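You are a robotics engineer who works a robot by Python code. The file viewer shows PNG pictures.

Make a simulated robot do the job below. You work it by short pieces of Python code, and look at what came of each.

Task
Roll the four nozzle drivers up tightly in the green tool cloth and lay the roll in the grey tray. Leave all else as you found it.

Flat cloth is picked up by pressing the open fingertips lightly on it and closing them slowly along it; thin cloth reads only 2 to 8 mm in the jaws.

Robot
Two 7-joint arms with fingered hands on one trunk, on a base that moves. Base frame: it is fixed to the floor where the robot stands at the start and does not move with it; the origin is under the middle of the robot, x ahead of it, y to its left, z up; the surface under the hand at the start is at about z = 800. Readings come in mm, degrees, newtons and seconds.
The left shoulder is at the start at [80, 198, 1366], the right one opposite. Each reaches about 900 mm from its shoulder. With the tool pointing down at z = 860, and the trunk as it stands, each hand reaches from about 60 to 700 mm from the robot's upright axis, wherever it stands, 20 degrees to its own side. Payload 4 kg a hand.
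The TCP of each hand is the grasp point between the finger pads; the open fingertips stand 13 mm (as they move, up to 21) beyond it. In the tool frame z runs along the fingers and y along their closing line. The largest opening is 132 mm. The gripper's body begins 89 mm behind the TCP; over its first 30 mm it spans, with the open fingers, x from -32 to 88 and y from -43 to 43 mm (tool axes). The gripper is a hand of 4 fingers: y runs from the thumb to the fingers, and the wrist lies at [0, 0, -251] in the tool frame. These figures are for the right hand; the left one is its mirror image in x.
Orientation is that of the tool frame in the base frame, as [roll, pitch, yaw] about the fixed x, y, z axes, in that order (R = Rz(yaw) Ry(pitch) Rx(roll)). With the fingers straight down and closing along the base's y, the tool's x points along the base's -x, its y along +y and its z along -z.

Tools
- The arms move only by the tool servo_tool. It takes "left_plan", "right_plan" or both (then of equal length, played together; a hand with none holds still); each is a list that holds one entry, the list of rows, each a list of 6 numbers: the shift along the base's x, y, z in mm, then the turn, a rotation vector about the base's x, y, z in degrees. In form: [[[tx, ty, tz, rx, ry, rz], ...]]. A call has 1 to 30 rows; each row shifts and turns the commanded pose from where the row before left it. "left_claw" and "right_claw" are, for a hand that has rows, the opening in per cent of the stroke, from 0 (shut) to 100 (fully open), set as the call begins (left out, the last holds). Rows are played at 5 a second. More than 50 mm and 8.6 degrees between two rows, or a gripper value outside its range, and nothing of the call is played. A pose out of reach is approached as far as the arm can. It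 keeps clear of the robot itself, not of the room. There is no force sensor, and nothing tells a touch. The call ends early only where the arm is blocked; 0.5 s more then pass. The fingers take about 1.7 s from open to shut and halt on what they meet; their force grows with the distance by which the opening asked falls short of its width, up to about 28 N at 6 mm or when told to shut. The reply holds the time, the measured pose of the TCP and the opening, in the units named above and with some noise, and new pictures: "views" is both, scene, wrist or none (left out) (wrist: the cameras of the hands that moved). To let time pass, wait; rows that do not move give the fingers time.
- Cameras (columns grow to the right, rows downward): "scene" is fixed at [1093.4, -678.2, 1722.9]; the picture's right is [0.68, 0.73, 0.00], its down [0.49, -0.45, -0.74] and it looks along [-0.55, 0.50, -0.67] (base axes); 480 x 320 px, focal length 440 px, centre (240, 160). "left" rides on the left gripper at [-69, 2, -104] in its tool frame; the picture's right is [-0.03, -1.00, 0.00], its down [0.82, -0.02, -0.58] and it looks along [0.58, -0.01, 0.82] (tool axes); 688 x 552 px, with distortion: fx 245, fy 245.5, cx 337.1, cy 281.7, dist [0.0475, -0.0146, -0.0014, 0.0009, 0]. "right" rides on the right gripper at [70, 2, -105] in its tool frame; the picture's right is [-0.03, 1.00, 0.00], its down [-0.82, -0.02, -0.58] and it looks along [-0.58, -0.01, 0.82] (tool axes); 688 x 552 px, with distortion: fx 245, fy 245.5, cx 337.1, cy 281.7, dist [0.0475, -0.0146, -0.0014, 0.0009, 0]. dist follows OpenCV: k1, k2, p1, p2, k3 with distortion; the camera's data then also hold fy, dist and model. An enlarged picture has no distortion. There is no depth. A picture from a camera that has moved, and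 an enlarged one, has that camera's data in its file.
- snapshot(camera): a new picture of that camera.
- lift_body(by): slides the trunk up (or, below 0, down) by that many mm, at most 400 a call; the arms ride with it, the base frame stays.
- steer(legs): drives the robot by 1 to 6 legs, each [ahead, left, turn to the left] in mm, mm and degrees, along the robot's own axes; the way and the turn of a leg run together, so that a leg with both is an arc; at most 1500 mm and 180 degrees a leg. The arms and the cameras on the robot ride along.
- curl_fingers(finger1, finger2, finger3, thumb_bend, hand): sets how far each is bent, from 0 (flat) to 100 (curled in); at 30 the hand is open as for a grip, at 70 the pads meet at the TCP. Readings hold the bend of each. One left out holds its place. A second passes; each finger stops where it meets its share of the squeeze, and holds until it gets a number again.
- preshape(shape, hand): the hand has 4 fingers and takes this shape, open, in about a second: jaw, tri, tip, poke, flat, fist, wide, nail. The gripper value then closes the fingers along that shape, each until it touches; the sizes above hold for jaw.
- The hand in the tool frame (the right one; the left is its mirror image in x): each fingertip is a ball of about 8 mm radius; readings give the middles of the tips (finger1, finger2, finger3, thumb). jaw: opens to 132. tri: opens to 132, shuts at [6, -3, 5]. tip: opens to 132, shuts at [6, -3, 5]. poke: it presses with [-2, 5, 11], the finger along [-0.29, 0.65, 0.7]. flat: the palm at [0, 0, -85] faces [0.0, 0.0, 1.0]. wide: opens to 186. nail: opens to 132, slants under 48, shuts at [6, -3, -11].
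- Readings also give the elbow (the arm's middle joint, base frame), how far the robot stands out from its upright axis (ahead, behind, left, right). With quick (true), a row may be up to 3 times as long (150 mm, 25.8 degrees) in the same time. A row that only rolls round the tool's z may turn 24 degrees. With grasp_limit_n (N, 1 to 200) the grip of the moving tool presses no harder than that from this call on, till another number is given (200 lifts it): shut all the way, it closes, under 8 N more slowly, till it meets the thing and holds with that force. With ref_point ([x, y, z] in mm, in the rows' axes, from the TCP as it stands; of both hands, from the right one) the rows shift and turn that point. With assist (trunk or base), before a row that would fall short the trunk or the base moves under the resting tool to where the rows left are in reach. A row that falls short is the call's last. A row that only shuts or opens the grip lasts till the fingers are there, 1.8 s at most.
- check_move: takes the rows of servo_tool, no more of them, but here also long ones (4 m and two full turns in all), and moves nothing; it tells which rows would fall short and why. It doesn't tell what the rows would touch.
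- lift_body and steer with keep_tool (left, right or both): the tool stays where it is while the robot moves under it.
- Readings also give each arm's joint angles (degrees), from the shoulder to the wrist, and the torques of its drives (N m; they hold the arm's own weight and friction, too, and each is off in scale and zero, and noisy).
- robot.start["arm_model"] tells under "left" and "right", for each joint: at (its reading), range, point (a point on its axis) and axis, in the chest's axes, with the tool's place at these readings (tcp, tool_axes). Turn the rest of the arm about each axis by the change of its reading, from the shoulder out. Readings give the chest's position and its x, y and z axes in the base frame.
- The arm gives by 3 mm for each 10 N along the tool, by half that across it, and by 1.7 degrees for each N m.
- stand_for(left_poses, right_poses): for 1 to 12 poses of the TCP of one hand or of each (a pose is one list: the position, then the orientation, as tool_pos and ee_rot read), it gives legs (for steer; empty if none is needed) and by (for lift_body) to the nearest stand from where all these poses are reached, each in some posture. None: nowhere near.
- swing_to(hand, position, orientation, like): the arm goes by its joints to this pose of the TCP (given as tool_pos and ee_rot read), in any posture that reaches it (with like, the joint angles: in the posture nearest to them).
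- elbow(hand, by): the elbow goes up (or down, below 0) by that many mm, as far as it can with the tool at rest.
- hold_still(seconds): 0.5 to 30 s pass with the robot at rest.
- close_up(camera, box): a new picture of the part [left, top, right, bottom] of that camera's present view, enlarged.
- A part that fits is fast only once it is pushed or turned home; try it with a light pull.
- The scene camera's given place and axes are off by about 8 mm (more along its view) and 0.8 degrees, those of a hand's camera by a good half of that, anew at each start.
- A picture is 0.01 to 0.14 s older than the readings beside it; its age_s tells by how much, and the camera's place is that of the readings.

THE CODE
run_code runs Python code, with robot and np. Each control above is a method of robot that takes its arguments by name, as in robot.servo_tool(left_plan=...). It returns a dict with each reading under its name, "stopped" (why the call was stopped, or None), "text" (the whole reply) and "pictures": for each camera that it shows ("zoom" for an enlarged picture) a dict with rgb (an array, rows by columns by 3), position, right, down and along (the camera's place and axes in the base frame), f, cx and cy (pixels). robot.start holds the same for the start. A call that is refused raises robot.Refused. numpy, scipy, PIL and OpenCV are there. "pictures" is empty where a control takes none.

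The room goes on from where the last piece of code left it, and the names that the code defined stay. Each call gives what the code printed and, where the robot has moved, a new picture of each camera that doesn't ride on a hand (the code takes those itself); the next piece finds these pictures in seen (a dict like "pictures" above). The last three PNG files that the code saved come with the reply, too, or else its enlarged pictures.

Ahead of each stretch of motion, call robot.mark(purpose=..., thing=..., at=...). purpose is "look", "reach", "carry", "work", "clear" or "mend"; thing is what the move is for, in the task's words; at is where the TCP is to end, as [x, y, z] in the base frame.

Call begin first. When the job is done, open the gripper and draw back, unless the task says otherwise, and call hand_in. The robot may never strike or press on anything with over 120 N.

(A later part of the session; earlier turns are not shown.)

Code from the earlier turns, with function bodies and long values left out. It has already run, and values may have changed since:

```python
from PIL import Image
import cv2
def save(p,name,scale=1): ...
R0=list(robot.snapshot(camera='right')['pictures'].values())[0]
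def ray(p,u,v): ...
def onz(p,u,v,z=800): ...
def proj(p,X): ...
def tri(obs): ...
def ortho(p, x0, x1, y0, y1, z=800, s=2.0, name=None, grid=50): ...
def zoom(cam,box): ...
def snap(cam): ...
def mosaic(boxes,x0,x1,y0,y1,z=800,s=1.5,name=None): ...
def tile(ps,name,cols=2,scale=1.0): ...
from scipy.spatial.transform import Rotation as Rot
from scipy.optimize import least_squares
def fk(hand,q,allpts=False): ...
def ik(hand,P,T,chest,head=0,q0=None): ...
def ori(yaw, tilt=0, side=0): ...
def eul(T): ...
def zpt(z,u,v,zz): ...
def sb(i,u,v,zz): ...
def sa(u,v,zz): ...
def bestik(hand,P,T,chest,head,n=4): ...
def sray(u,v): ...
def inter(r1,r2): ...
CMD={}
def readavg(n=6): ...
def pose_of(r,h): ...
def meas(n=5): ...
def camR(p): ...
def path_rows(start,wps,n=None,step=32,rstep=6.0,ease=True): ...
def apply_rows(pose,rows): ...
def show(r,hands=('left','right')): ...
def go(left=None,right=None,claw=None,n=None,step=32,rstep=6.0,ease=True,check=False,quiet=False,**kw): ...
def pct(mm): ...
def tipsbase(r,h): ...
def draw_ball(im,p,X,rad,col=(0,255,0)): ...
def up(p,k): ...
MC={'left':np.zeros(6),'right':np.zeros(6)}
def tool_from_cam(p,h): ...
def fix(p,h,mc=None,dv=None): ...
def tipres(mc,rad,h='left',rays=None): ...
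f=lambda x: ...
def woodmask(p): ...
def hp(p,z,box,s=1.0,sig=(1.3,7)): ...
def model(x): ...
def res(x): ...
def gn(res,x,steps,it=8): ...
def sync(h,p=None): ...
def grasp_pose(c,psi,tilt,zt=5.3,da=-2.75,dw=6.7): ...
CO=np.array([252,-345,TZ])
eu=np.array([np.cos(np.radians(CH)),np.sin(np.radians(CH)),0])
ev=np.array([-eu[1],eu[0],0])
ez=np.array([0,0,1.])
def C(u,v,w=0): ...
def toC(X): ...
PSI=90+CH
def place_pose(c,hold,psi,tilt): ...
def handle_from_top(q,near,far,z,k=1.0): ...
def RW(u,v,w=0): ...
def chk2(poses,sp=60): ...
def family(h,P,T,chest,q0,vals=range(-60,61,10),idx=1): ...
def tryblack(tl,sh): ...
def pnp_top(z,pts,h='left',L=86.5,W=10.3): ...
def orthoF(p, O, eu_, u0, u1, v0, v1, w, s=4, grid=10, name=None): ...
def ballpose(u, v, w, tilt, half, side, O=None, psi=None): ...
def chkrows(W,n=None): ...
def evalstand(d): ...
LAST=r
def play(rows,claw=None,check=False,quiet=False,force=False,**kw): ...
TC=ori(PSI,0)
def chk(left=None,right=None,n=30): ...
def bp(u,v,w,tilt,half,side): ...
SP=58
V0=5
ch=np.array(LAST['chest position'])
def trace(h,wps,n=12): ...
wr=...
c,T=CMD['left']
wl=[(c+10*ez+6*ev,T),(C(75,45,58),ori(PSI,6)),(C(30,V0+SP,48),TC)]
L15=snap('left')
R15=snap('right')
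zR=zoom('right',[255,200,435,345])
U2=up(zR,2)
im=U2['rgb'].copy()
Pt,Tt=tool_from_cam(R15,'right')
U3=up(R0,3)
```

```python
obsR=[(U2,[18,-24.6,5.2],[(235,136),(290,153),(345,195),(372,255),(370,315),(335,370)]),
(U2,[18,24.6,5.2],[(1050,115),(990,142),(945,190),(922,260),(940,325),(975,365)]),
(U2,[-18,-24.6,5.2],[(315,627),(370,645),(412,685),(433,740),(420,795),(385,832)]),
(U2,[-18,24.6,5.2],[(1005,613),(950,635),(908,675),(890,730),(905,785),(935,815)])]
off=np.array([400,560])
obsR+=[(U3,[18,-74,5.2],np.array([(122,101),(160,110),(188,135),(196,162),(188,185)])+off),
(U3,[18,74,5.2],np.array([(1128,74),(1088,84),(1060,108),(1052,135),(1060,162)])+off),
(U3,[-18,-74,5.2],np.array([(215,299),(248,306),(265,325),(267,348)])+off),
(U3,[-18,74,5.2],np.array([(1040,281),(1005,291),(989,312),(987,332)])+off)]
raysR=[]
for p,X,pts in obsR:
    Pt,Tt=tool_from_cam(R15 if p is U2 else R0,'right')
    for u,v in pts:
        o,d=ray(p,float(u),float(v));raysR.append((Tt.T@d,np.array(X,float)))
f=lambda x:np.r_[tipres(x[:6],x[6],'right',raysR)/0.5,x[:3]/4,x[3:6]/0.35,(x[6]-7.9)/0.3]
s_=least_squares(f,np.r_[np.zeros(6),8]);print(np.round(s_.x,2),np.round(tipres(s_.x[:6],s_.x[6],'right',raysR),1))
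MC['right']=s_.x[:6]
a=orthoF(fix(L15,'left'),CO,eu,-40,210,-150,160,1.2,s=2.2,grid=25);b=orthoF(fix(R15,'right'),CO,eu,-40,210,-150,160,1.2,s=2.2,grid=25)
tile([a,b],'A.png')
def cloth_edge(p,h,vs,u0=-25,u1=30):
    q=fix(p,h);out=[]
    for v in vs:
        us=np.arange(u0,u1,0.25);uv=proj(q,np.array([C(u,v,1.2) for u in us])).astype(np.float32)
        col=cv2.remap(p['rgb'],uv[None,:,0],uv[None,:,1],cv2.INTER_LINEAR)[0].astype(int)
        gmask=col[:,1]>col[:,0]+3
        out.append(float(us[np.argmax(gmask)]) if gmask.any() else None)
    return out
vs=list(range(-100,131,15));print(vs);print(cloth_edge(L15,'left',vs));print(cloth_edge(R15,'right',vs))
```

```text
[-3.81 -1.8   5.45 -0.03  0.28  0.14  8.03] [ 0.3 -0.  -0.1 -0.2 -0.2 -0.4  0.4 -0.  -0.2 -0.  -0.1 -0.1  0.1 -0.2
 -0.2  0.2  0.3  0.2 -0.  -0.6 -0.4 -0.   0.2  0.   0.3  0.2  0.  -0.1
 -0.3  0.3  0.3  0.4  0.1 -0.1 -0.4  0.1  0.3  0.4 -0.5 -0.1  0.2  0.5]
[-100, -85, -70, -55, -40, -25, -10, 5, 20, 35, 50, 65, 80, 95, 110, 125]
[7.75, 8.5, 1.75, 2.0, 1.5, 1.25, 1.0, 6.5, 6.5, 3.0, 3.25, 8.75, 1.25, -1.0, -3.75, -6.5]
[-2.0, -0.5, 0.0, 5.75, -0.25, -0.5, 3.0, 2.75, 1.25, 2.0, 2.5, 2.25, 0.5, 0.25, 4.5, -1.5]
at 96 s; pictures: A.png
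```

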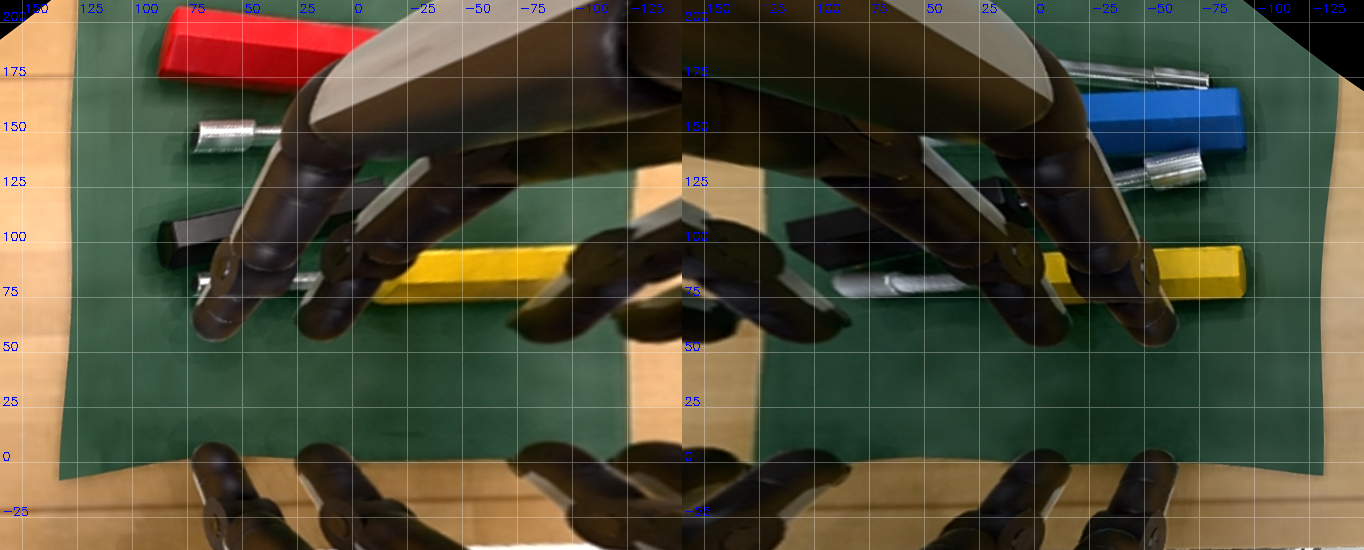

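```python
sync('left',L15);sync('right',R15)
V0=0;SP=58
def both(f): return dict(left=f(+1),right=f(-1))
def look(name='A.png',box=[170,90,510,400]):
    a=zoom('left',box);b=zoom('right',box);tile([a,b],name);return a,b
def rep():
    for h in ('left','right'):
        t=toC(tipsbase(LAST,h));t=t[np.lexsort((t[:,1],t[:,0].round(-1)))]
        print(h,'tcp',np.round(toC(LAST[h+'_tool_pos']),1),'cmd',np.round(toC(CMD[h][0]),1),'open',LAST[h+'_opening'],'tips',np.round(t,0).tolist(),'tq',LAST[h+'_joint torques'][1:4])
rep()
robot.mark(purpose='reach',thing='near edge of the green tool cloth',at=[float(v) for v in C(30,SP,14)])
r=go(left=[(C(30.5,SP,24),TC),(C(30.5,SP,13),TC)],right=[(C(29,-SP,24),TC),(C(29,-SP,13),TC)],step=10,quiet=True)
rep();look();
```

```text
left sync by [ 0.6  0.2 -1.2]
right sync by [-1.  -0.6 -0.9]
left tcp [29.7 62.4 47.3] cmd [30.5 63.2 46.8] open 35.4 tips [[4.0, 45.0, 43.0], [5.0, 80.0, 42.0], [54.0, 44.0, 42.0], [55.0, 80.0, 42.0]] tq [-0.51, 6.34, 5.93]
right tcp [ 28.4 -54.   47. ] cmd [ 29.  -53.7  47.1] open 33.1 tips [[4.0, -72.0, 41.0], [5.0, -36.0, 42.0], [52.0, -72.0, 42.0], [52.0, -36.0, 42.0]] tq [-3.07, 4.64, 5.24]
left tcp [29.7 57.  15.2] cmd [30.5 58.  13. ] open 35.4 tips [[4.0, 39.0, 11.0], [4.0, 75.0, 10.0], [55.0, 39.0, 10.0], [55.0, 75.0, 10.0]] tq [-1.03, 6.18, 5.44]
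right tcp [ 29.1 -57.9  14.2] cmd [ 29. -58.  13.] open 33.5 tips [[5.0, -76.0, 10.0], [6.0, -40.0, 10.0], [55.0, -76.0, 9.0], [53.0, -40.0, 9.0]] tq [-3.69, 3.5, 3.69]
at 98 s; pictures: scene, A.png
```

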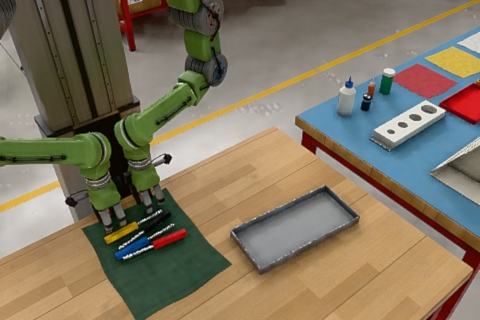

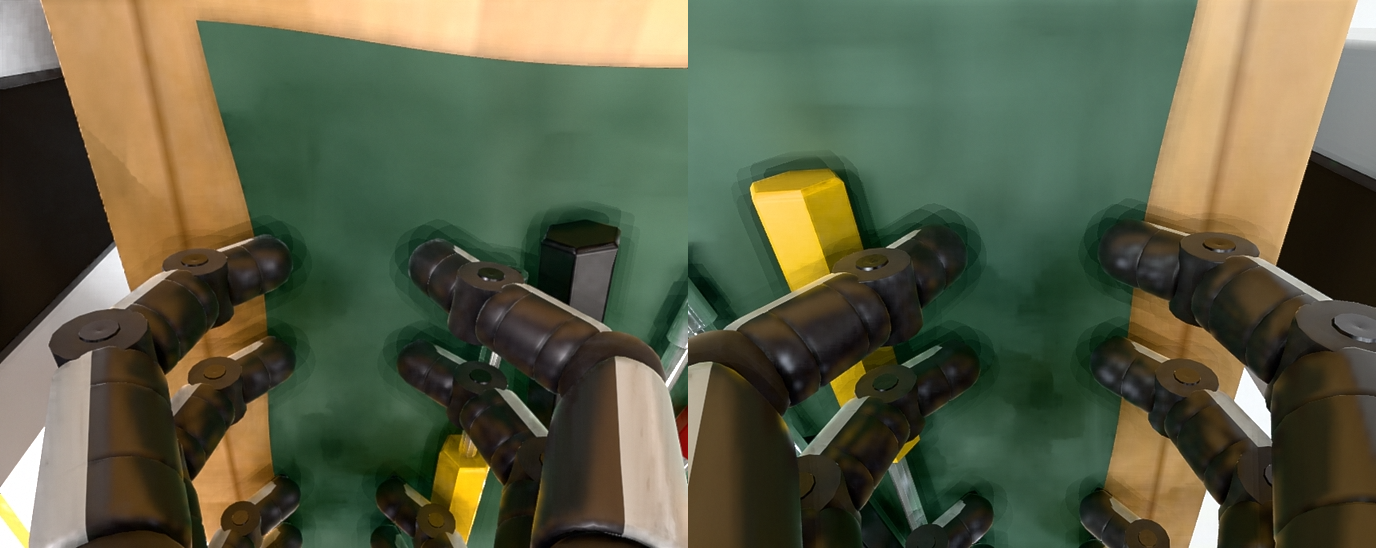

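```python
def sh(du=0,dv=0,dw=0,rot=0): return list(du*eu+dv*ev+dw*ez)+list(rot*ev)
robot.mark(purpose='work',thing='near edge of the green tool cloth',at=[float(v) for v in C(47,SP,14)])
r=play({'left':[sh(3,0,-1.5),sh(3)],'right':[sh(3,0,-0.3),sh(3)]},claw={'left':pct(22),'right':pct(22)},grasp_limit_n=15,quiet=True)
rep();look();
```

```text
left tcp [33.7 58.5 12.4] cmd [36.5 58.  11.5] open 23.0 tips [[18.0, 40.0, 9.0], [19.0, 77.0, 8.0], [49.0, 41.0, 9.0], [52.0, 76.0, 8.0]] tq [-0.57, 5.75, 5.15]
right tcp [ 34.5 -57.3  13.2] cmd [ 35.  -58.   12.7] open 18.3 tips [[28.0, -75.0, 12.0], [26.0, -39.0, 12.0], [43.0, -75.0, 12.0], [41.0, -39.0, 13.0]] tq [-3.36, 4.51, 5.02]
at 99 s; pictures: scene, A.png
```

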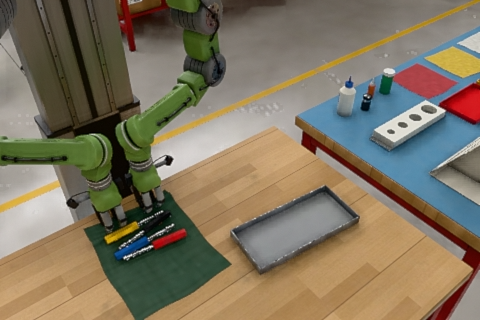

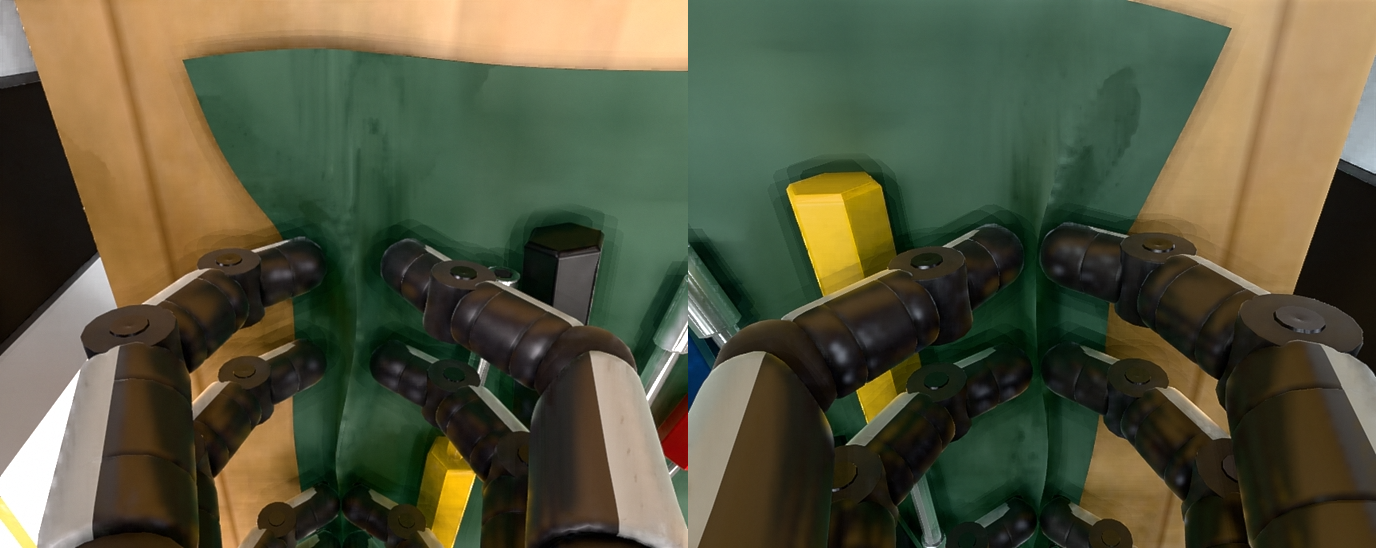

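```python
a=zoom('left',[280,200,410,400]);b=zoom('right',[280,200,410,400]);tile([a,b],'A.png')
save(zoom('scene',[70,195,190,275]),'B.png',2)
print(LAST['left_fingertips'],LAST['right_fingertips'],LAST['left_bend'],LAST['right_bend'])
```

```text
[[-18.6, 14.8, 4.1], [18.6, 15.3, 3.6], [17.8, -15.3, 3.4], [-17.6, -18.0, 4.2]] [[17.5, 6.2, 1.0], [-18.2, 8.4, 1.0], [-18.3, -6.4, 0.4], [17.4, -8.5, 1.1]] [66.0, 66.0, 66.0, 63.0] [72.0, 71.0, 72.0, 66.0]
at 100 s; pictures: A.png, B.png
```

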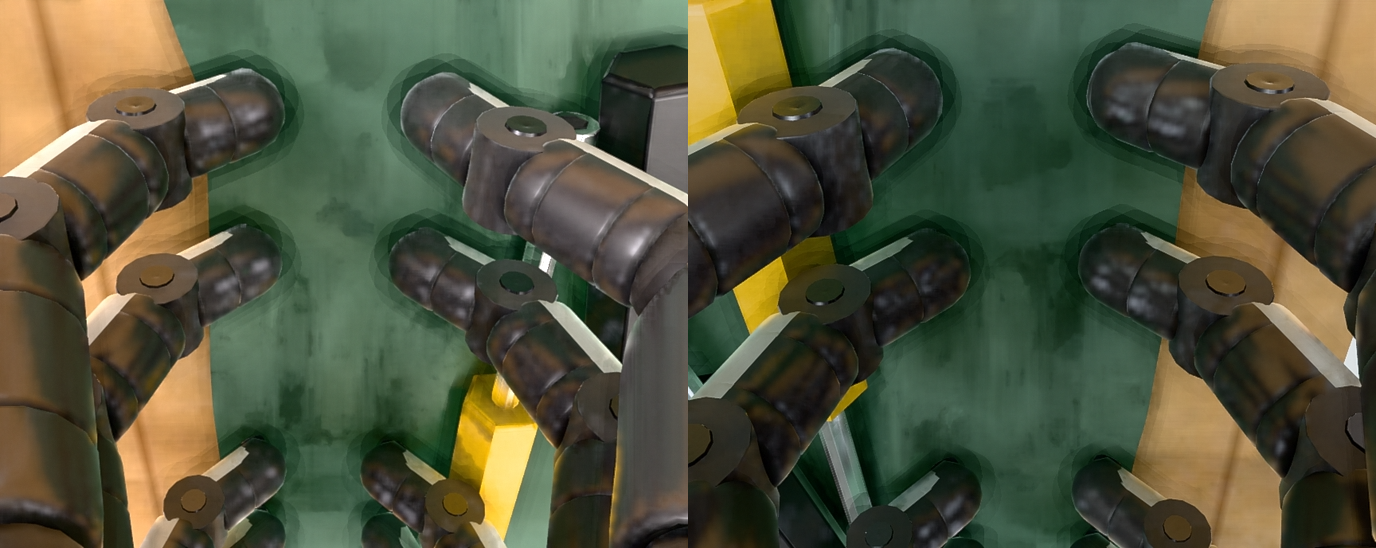

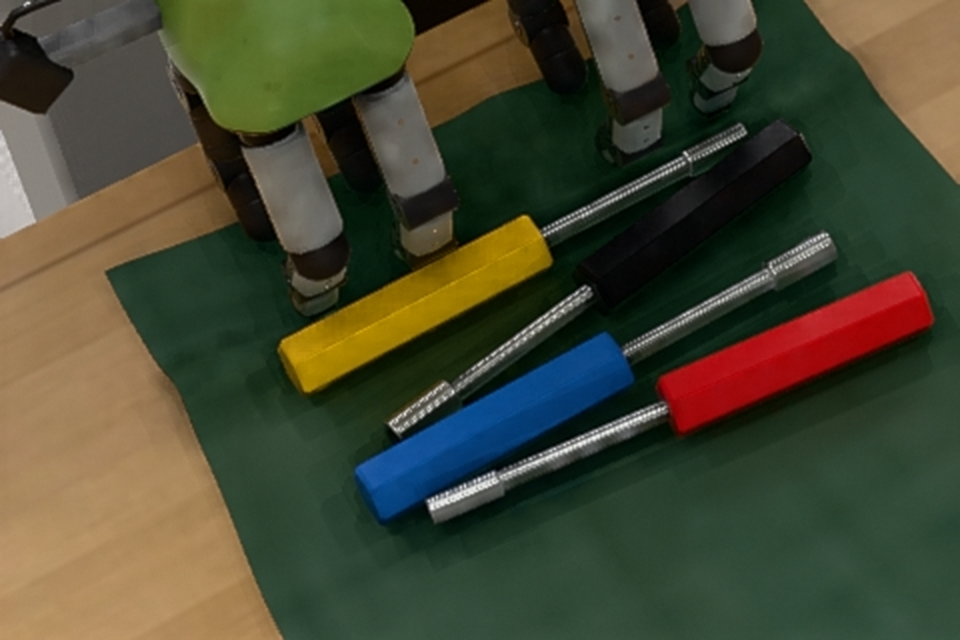

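```python
rows=[sh(2.5),sh(2.5),sh(2.5),sh(2),sh(),sh(),sh()]
r=play({'left':rows,'right':[sh(2.5,0,-0.7)]+rows[1:]},claw={'left':0,'right':0},grasp_limit_n=7.5,quiet=True)
rep();a=zoom('left',[230,110,450,400]);b=zoom('right',[230,110,450,400])
a2=zoom('left',[230,110,450,400]);b2=zoom('right',[230,110,450,400]);tile([a,b,a2,b2],'A.png')
```

```text
left tcp [44.6 56.1 15. ] cmd [46.  58.  11.5] open 22.0 tips [[25.0, 38.0, 9.0], [26.0, 74.0, 10.0], [63.0, 38.0, 10.0], [63.0, 74.0, 11.0]] tq [-0.91, 5.18, 4.13]
right tcp [ 44.4 -56.4  16.3] cmd [ 44.5 -58.   12. ] open 0.1 tips [[35.0, -74.0, 10.0], [37.0, -39.0, 11.0], [49.0, -74.0, 12.0], [51.0, -37.0, 10.0]] tq [-4.39, 2.43, 2.53]
at 102 s; pictures: scene, A.png
```

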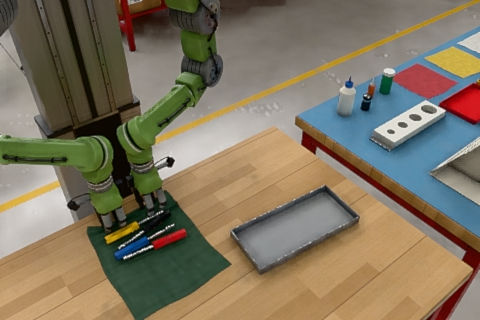

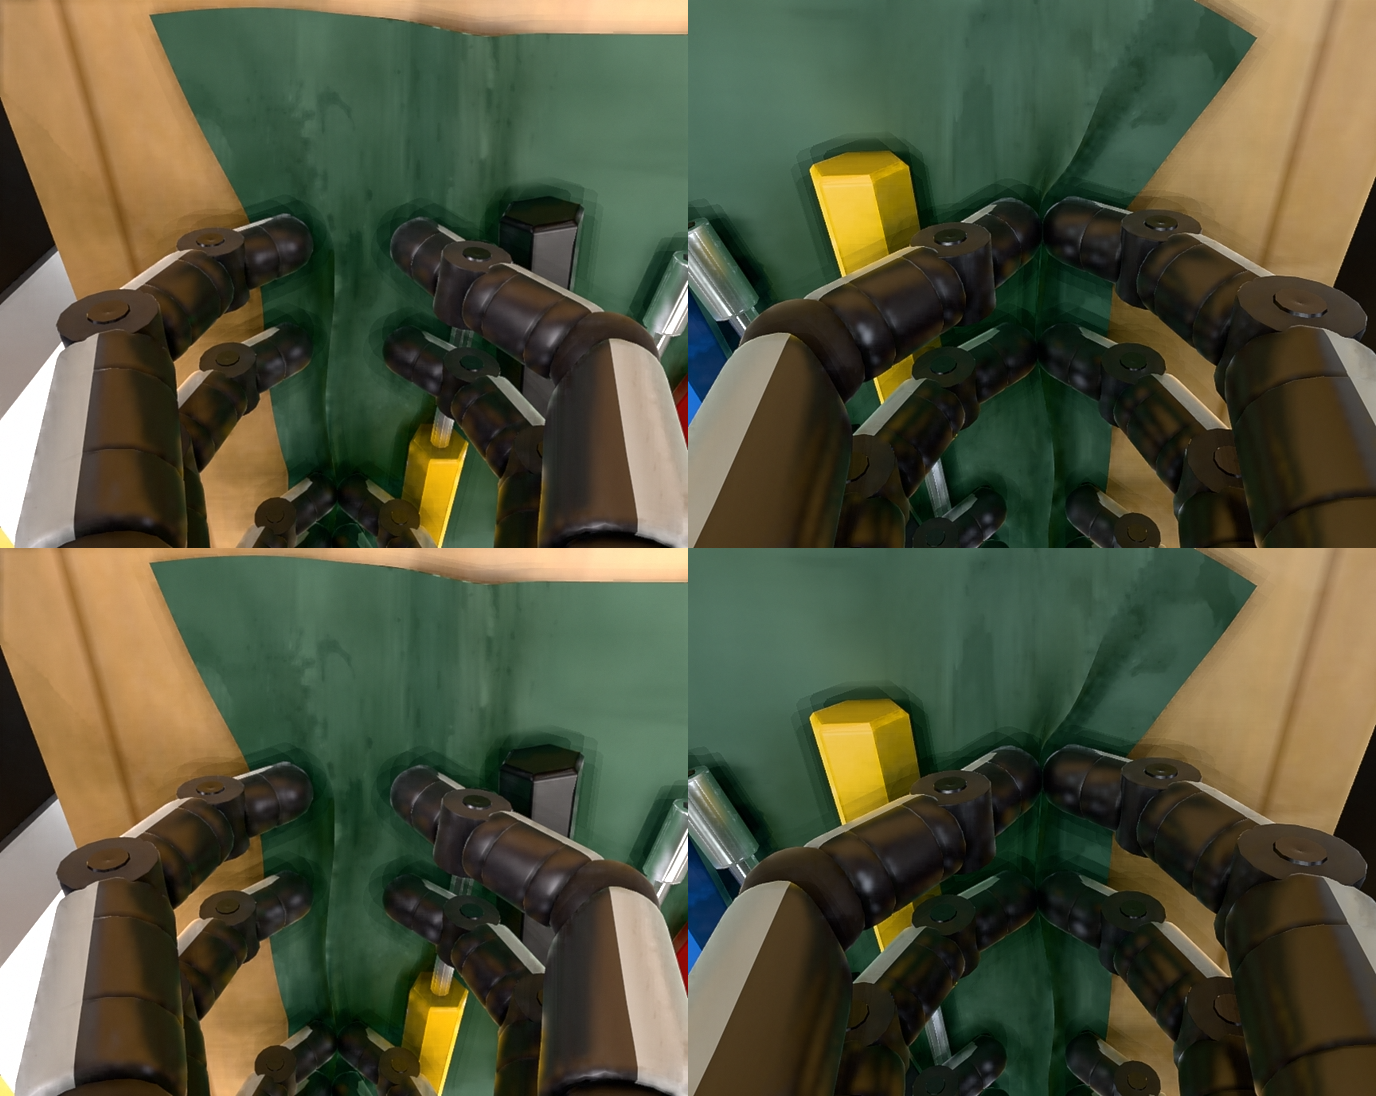

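```python
r=play({'left':[sh(0,0,0.5),sh(),sh(),sh(),sh()],'right':[sh(0,0,1),sh(),sh(),sh(),sh()]},claw={'left':0,'right':0},grasp_limit_n=20,quiet=True)
rep();a=zoom('left',[280,190,410,400]);b=zoom('right',[280,190,410,400]);tile([a,b],'A.png')
```

```text
left tcp [44.5 58.  14.5] cmd [46. 58. 12.] open 22.7 tips [[25.0, 39.0, 9.0], [26.0, 75.0, 10.0], [63.0, 39.0, 9.0], [63.0, 76.0, 10.0]] tq [-1.12, 5.15, 4.21]
right tcp [ 44.6 -56.4  15.9] cmd [ 44.5 -58.   13. ] open 0.1 tips [[35.0, -75.0, 10.0], [37.0, -39.0, 10.0], [49.0, -74.0, 11.0], [50.0, -39.0, 10.0]] tq [-4.85, 2.23, 3.25]
at 103 s; pictures: scene, A.png
```

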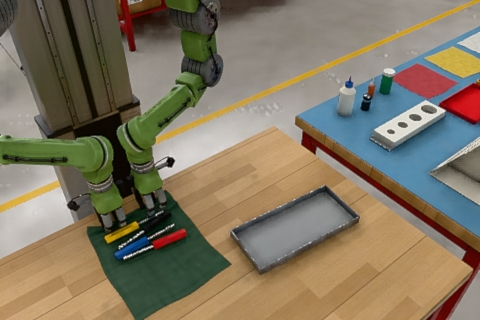

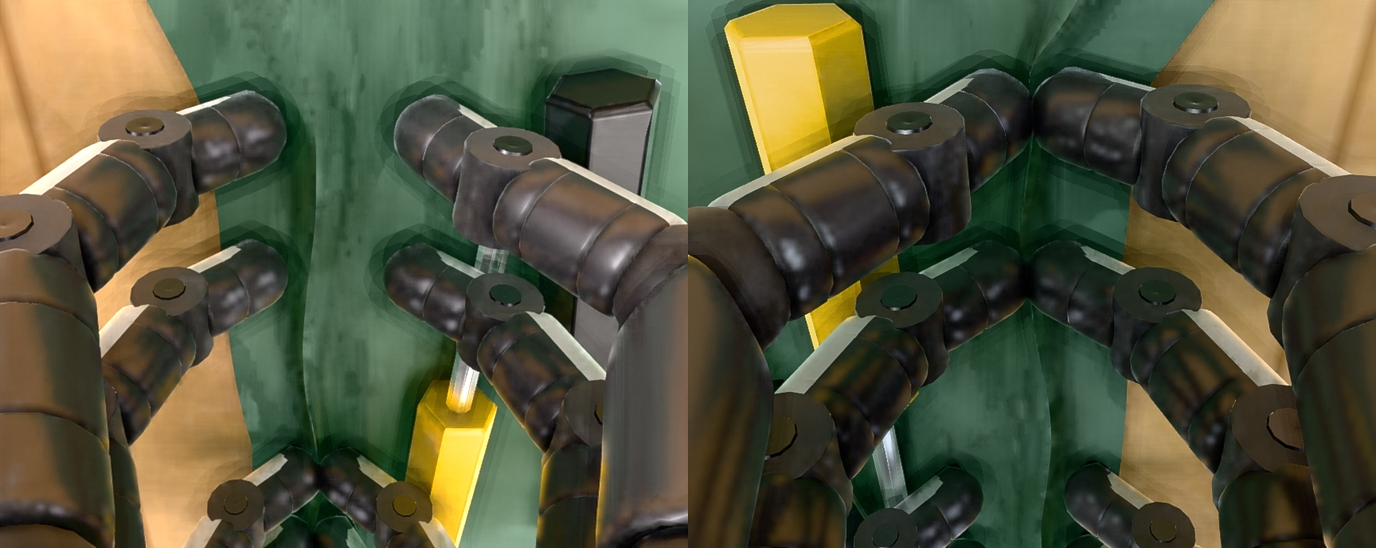

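```python
L16=snap('left');R16=snap('right')
def enh(im,g=0.6):
    f=(im.astype(np.float32)/255)**g;return (f*255).astype(np.uint8)
a=zoom('left',[310,290,380,346]);b=zoom('right',[305,215,385,300]);c=zoom('right',[305,325,395,397]);d=zoom('scene',[75,205,165,265])
tile([enh(a['rgb']),enh(b['rgb']),enh(c['rgb']),cv2.resize(enh(d['rgb']),(688,459))],'A.png')
a=orthoF(fix(L16,'left'),CO,eu,-40,130,-150,160,1.2,s=2.2,grid=25);b=orthoF(fix(R16,'right'),CO,eu,-40,130,-150,160,1.2,s=2.2,grid=25)
tile([a,b],'B.png');print(LAST['text'])
```

```text
t: 103.1
left_tool_pos: [302.3, -292.0, 814.7]
left_ee_rot: [-179.9, 0.1, -95.7]
left_opening: 22.7
left_shape: jaw
left_bend: [64.0, 64.0, 63.0, 63.0]
left_fingertips: [[-17.2, 18.9, 4.9], [18.5, 19.2, 5.7], [18.6, -18.4, 5.4], [-17.8, -18.9, 4.4]]
left_joint angles: [-65.6, -35.2, 17.1, 108.2, 144.4, 109.8, 29.6]
left_joint torques: [-0.94, -1.12, 5.15, 4.21, -0.34, -0.01, 0.0]
left_elbow: [202.9, -5.4, 1099.5]
right_tool_pos: [290.5, -405.8, 816.1]
right_ee_rot: [-180.0, 0.2, -95.9]
right_opening: 0.1
right_shape: jaw
right_bend: [69.0, 70.0, 71.0, 70.0]
right_fingertips: [[18.1, 9.8, 5.4], [-17.7, 7.7, 5.7], [-17.2, -5.7, 6.4], [17.6, -4.4, 4.7]]
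right_joint angles: [-54.0, -44.6, 14.9, 115.2, 147.9, 103.1, 22.6]
right_joint torques: [-0.09, -4.85, 2.23, 3.25, -0.34, 0.04, 0.18]
right_elbow: [93.7, -633.8, 1126.2]
left joints allow a turn about the tool's z of: [200.0, -140.0]
right joints allow a turn about the tool's z of: [150.0, -200.0]
trunk travel left (down, up): [-819.0, 21.0]
robot x, y, heading: [142.5, -303.4, -5.2]
stands out: [275.0, 275.0, 370.0, 406.0]
chest position: [141.8, -303.7, 1409.0]
chest axes: [[0.996, -0.0895, 0.0004], [0.0895, 0.996, 0.0001], [-0.0004, 0.0, 1.0]]
at 103 s; pictures: A.png, B.png
```

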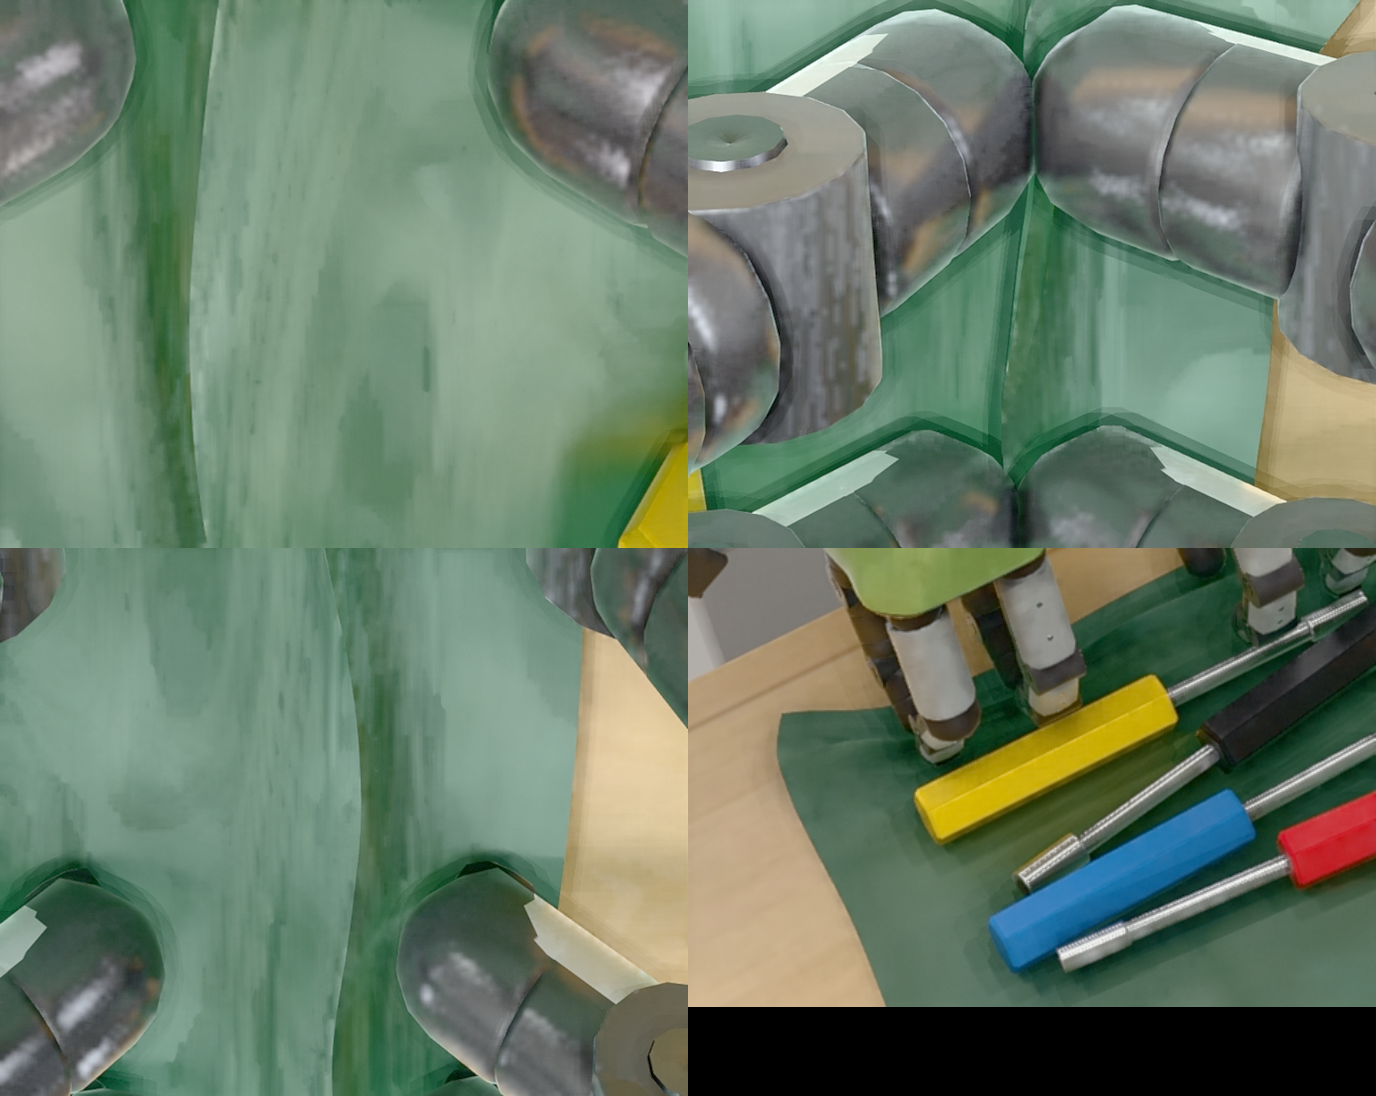

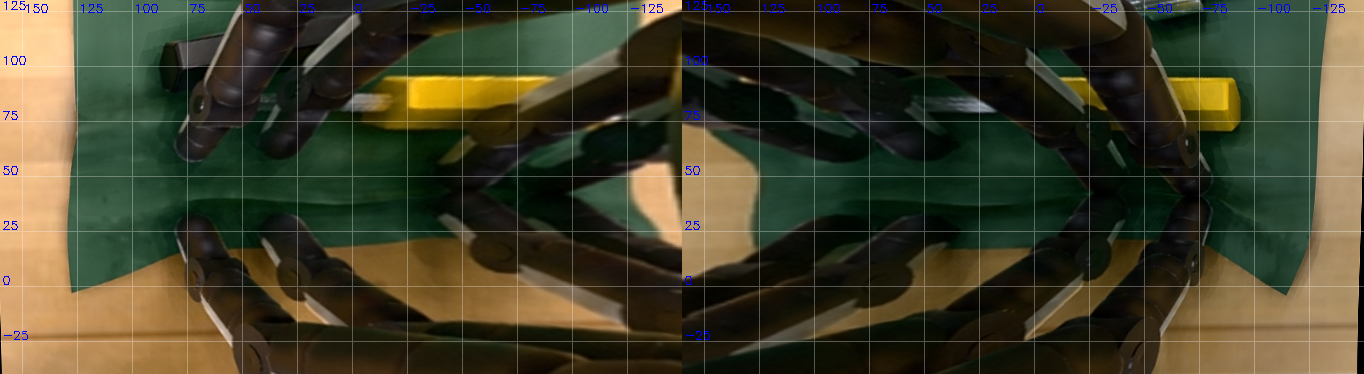

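```python
r=play({'left':[sh(0,0,0.7),sh(),sh(),sh(),sh()]},claw={'left':0},grasp_limit_n=200,quiet=True)
rep();a=zoom('left',[280,190,410,400]);b=zoom('right',[280,190,410,400]);tile([enh(a['rgb'],.7),enh(b['rgb'],.7)],'A.png')
```

```text
left tcp [44.2 57.9 14.8] cmd [46.  58.  12.7] open 22.5 tips [[25.0, 39.0, 9.0], [25.0, 75.0, 10.0], [63.0, 39.0, 9.0], [63.0, 76.0, 11.0]] tq [-0.55, 5.77, 5.6]
right tcp [ 44.7 -56.3  15.9] cmd [ 44.5 -58.   13. ] open 0.1 tips [[35.0, -74.0, 10.0], [37.0, -39.0, 10.0], [49.0, -74.0, 11.0], [50.0, -39.0, 10.0]] tq [-4.75, 3.02, 3.26]
at 105 s; pictures: scene, A.png
```

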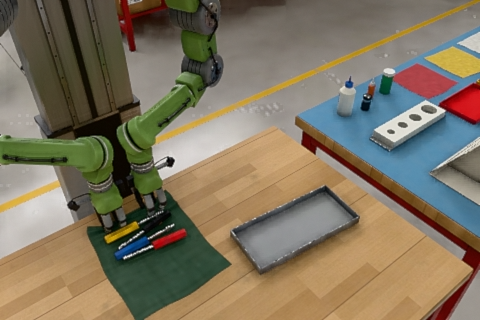

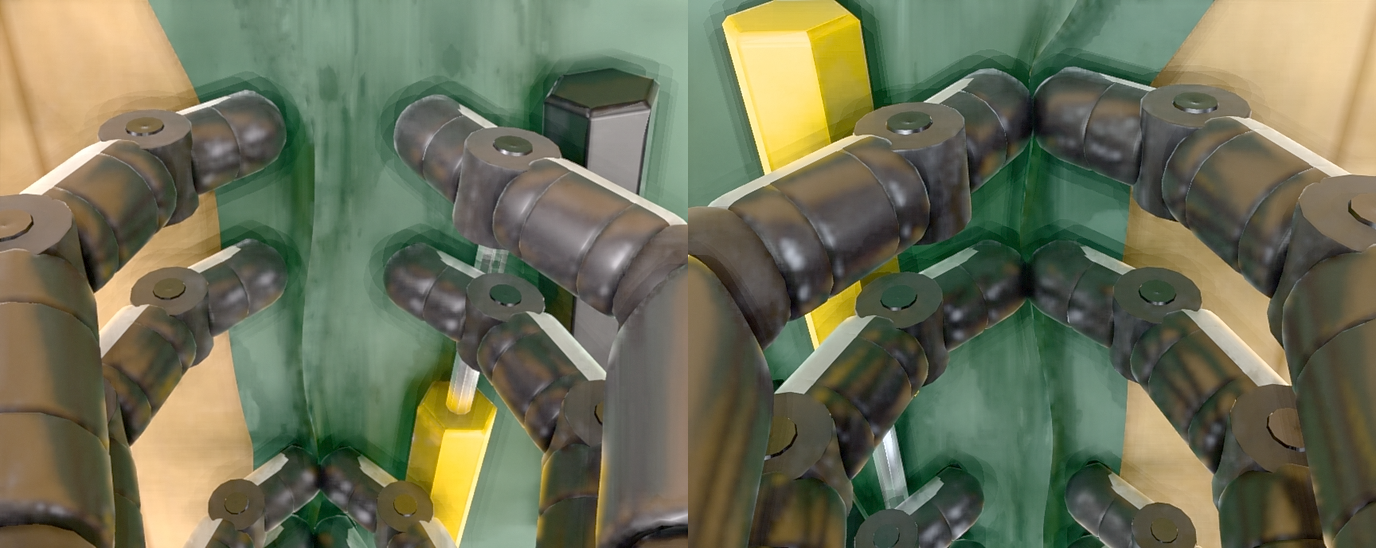

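```python
r=play({'left':[sh(0,0,0.6),sh(),sh(),sh()]},claw={'left':pct(4)},quiet=True)
rep();a=zoom('left',[280,190,410,400]);b=zoom('right',[280,190,410,400]);tile([enh(a['rgb'],.7),enh(b['rgb'],.7)],'A.png')
```

```text
left tcp [45.  56.3 14.1] cmd [46.  58.  13.3] open 22.7 tips [[26.0, 38.0, 8.0], [26.0, 73.0, 9.0], [63.0, 38.0, 9.0], [64.0, 74.0, 10.0]] tq [-0.27, 5.58, 5.01]
right tcp [ 44.6 -56.3  15.9] cmd [ 44.5 -58.   13. ] open 0.1 tips [[35.0, -74.0, 10.0], [37.0, -39.0, 10.0], [49.0, -74.0, 11.0], [50.0, -39.0, 10.0]] tq [-4.36, 3.1, 2.99]
at 110 s; pictures: scene, A.png
```

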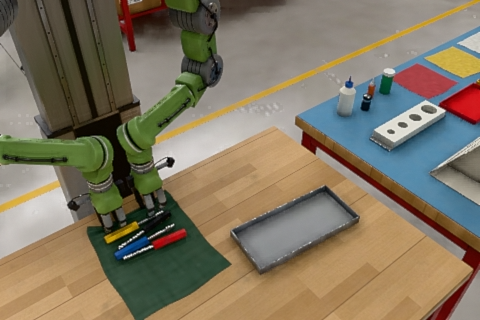

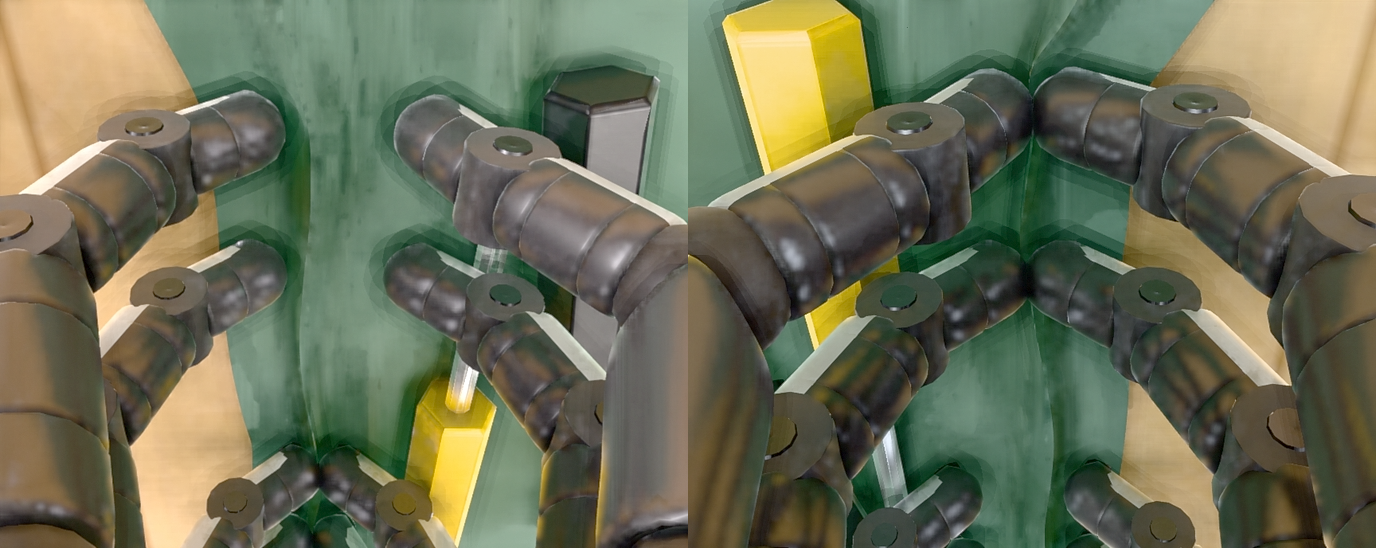

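```python
r=robot.curl_fingers(finger1=73,finger2=73,finger3=73,thumb_bend=73,hand='left');LAST=r
print(r['left_bend'],r['left_shape'])
rep();a=zoom('left',[280,190,410,400]);b=zoom('right',[280,190,410,400]);tile([enh(a['rgb'],.7),enh(b['rgb'],.7)],'A.png')
```

```text
[70.0, 70.0, 70.0, 69.0] fingers
left tcp [44.8 57.6 15.4] cmd [46.  58.  13.3] open 0.9 tips [[37.0, 39.0, 11.0], [36.0, 75.0, 11.0], [53.0, 40.0, 12.0], [52.0, 76.0, 11.0]] tq [0.04, 6.13, 5.81]
right tcp [ 44.7 -56.4  15.9] cmd [ 44.5 -58.   13. ] open 0.1 tips [[35.0, -75.0, 10.0], [37.0, -39.0, 10.0], [49.0, -74.0, 11.0], [50.0, -39.0, 10.0]] tq [-4.26, 2.56, 3.19]
at 112 s; pictures: scene, A.png
```

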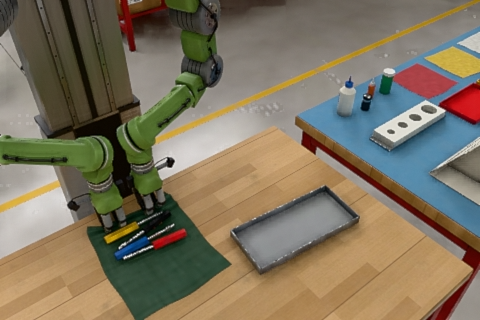

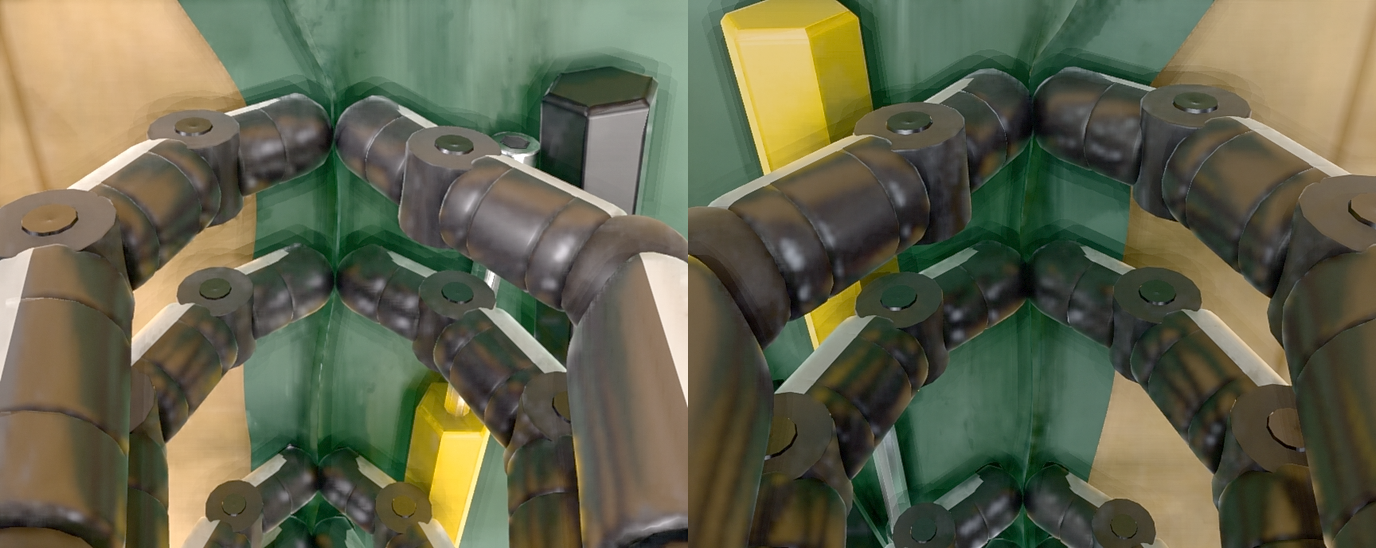

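```python
robot.mark(purpose='work',thing='green tool cloth (fold over the drivers)',at=[float(v) for v in C(230,SP,30)])
r=go(left=[(C(47,SP,24),TC),(C(52,SP,42),TC)],right=[(C(46,-SP,24),TC),(C(51,-SP,42),TC)],step=10,quiet=True)
rep();a,b=look();save(zoom('scene',[60,170,225,280]),'B.png',2)
```

```text
left tcp [51.  59.  44.2] cmd [52. 58. 42.] open 0.8 tips [[43.0, 40.0, 40.0], [42.0, 76.0, 40.0], [59.0, 41.0, 41.0], [58.0, 77.0, 40.0]] tq [0.23, 6.26, 5.34]
right tcp [ 52.  -58.4  42.9] cmd [ 51. -58.  42.] open 0.1 tips [[42.0, -76.0, 37.0], [44.0, -41.0, 37.0], [56.0, -76.0, 38.0], [58.0, -41.0, 37.0]] tq [-3.07, 4.6, 5.04]
at 116 s; pictures: scene, A.png, B.png
```

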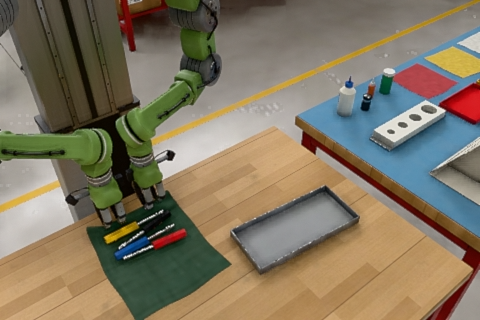

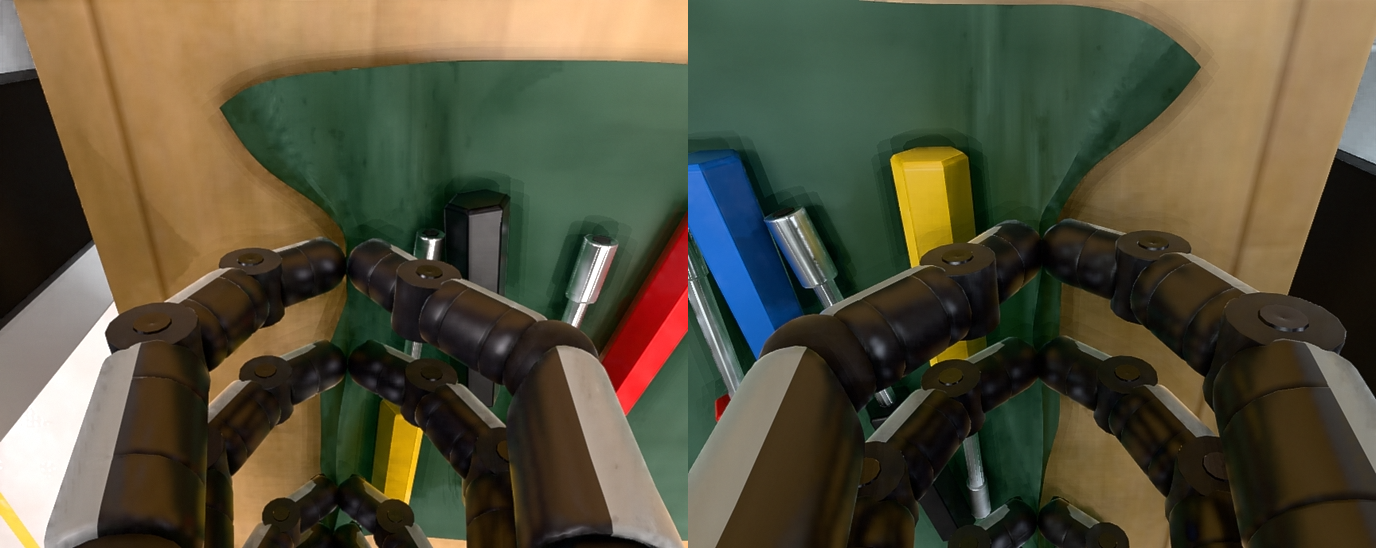

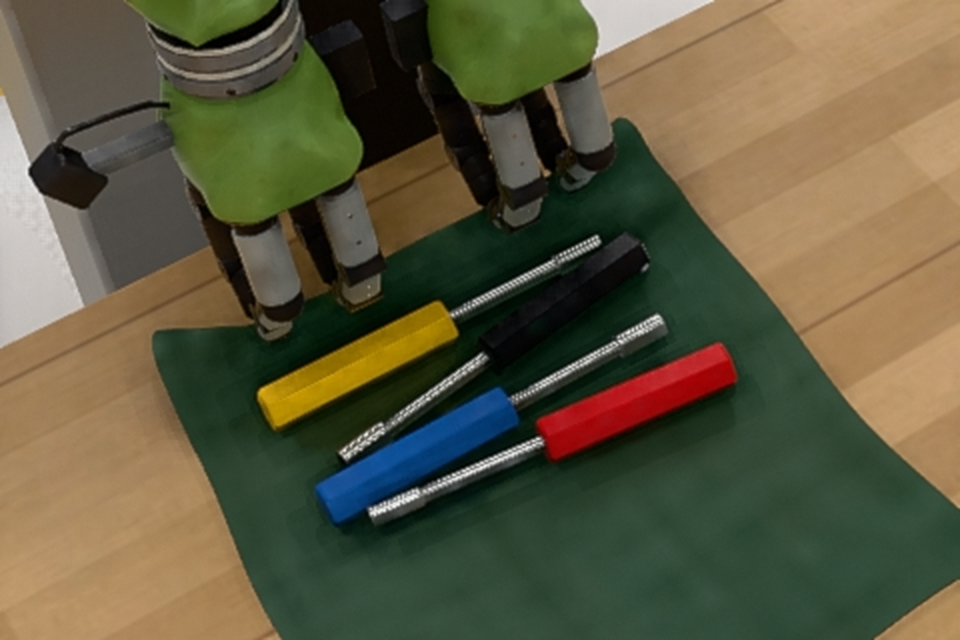

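```python
def pp(u,v,w,tilt):
    # pose that puts the middle between the fingertip balls at cloth-frame (u,v,w)
    T=ori(PSI,tilt);return C(u,v,w)-T[:,2]*5.2,T
def path2(pts,sp=None,dv=0):
    sp=SP if sp is None else sp
    return dict(left=[pp(u,dv+sp,w,t) for u,w,t in pts],right=[pp(u,dv-sp,w,t) for u,w,t in pts])
def sc(box=[60,170,225,280],name='B.png'): 
    z=zoom('scene',box);save(z,name,2);return z
r=go(**path2([(75,54,3),(115,58,10),(160,55,18)]),step=14,quiet=True)
rep();a,b=look(box=[120,40,560,400]);sc();
```

```text
left tcp [160.3  56.7  58.7] cmd [161.6  58.   59.9] open 0.8 tips [[151.0, 38.0, 57.0], [151.0, 74.0, 57.0], [167.0, 39.0, 53.0], [166.0, 75.0, 53.0]] tq [5.34, 9.58, 5.72]
right tcp [162.7 -58.6  60.4] cmd [161.6 -58.   59.9] open 0.1 tips [[151.0, -76.0, 59.0], [157.0, -41.0, 57.0], [163.0, -40.0, 56.0], [165.0, -76.0, 55.0]] tq [2.85, 8.32, 5.3]
at 125 s; pictures: scene, A.png, B.png
```

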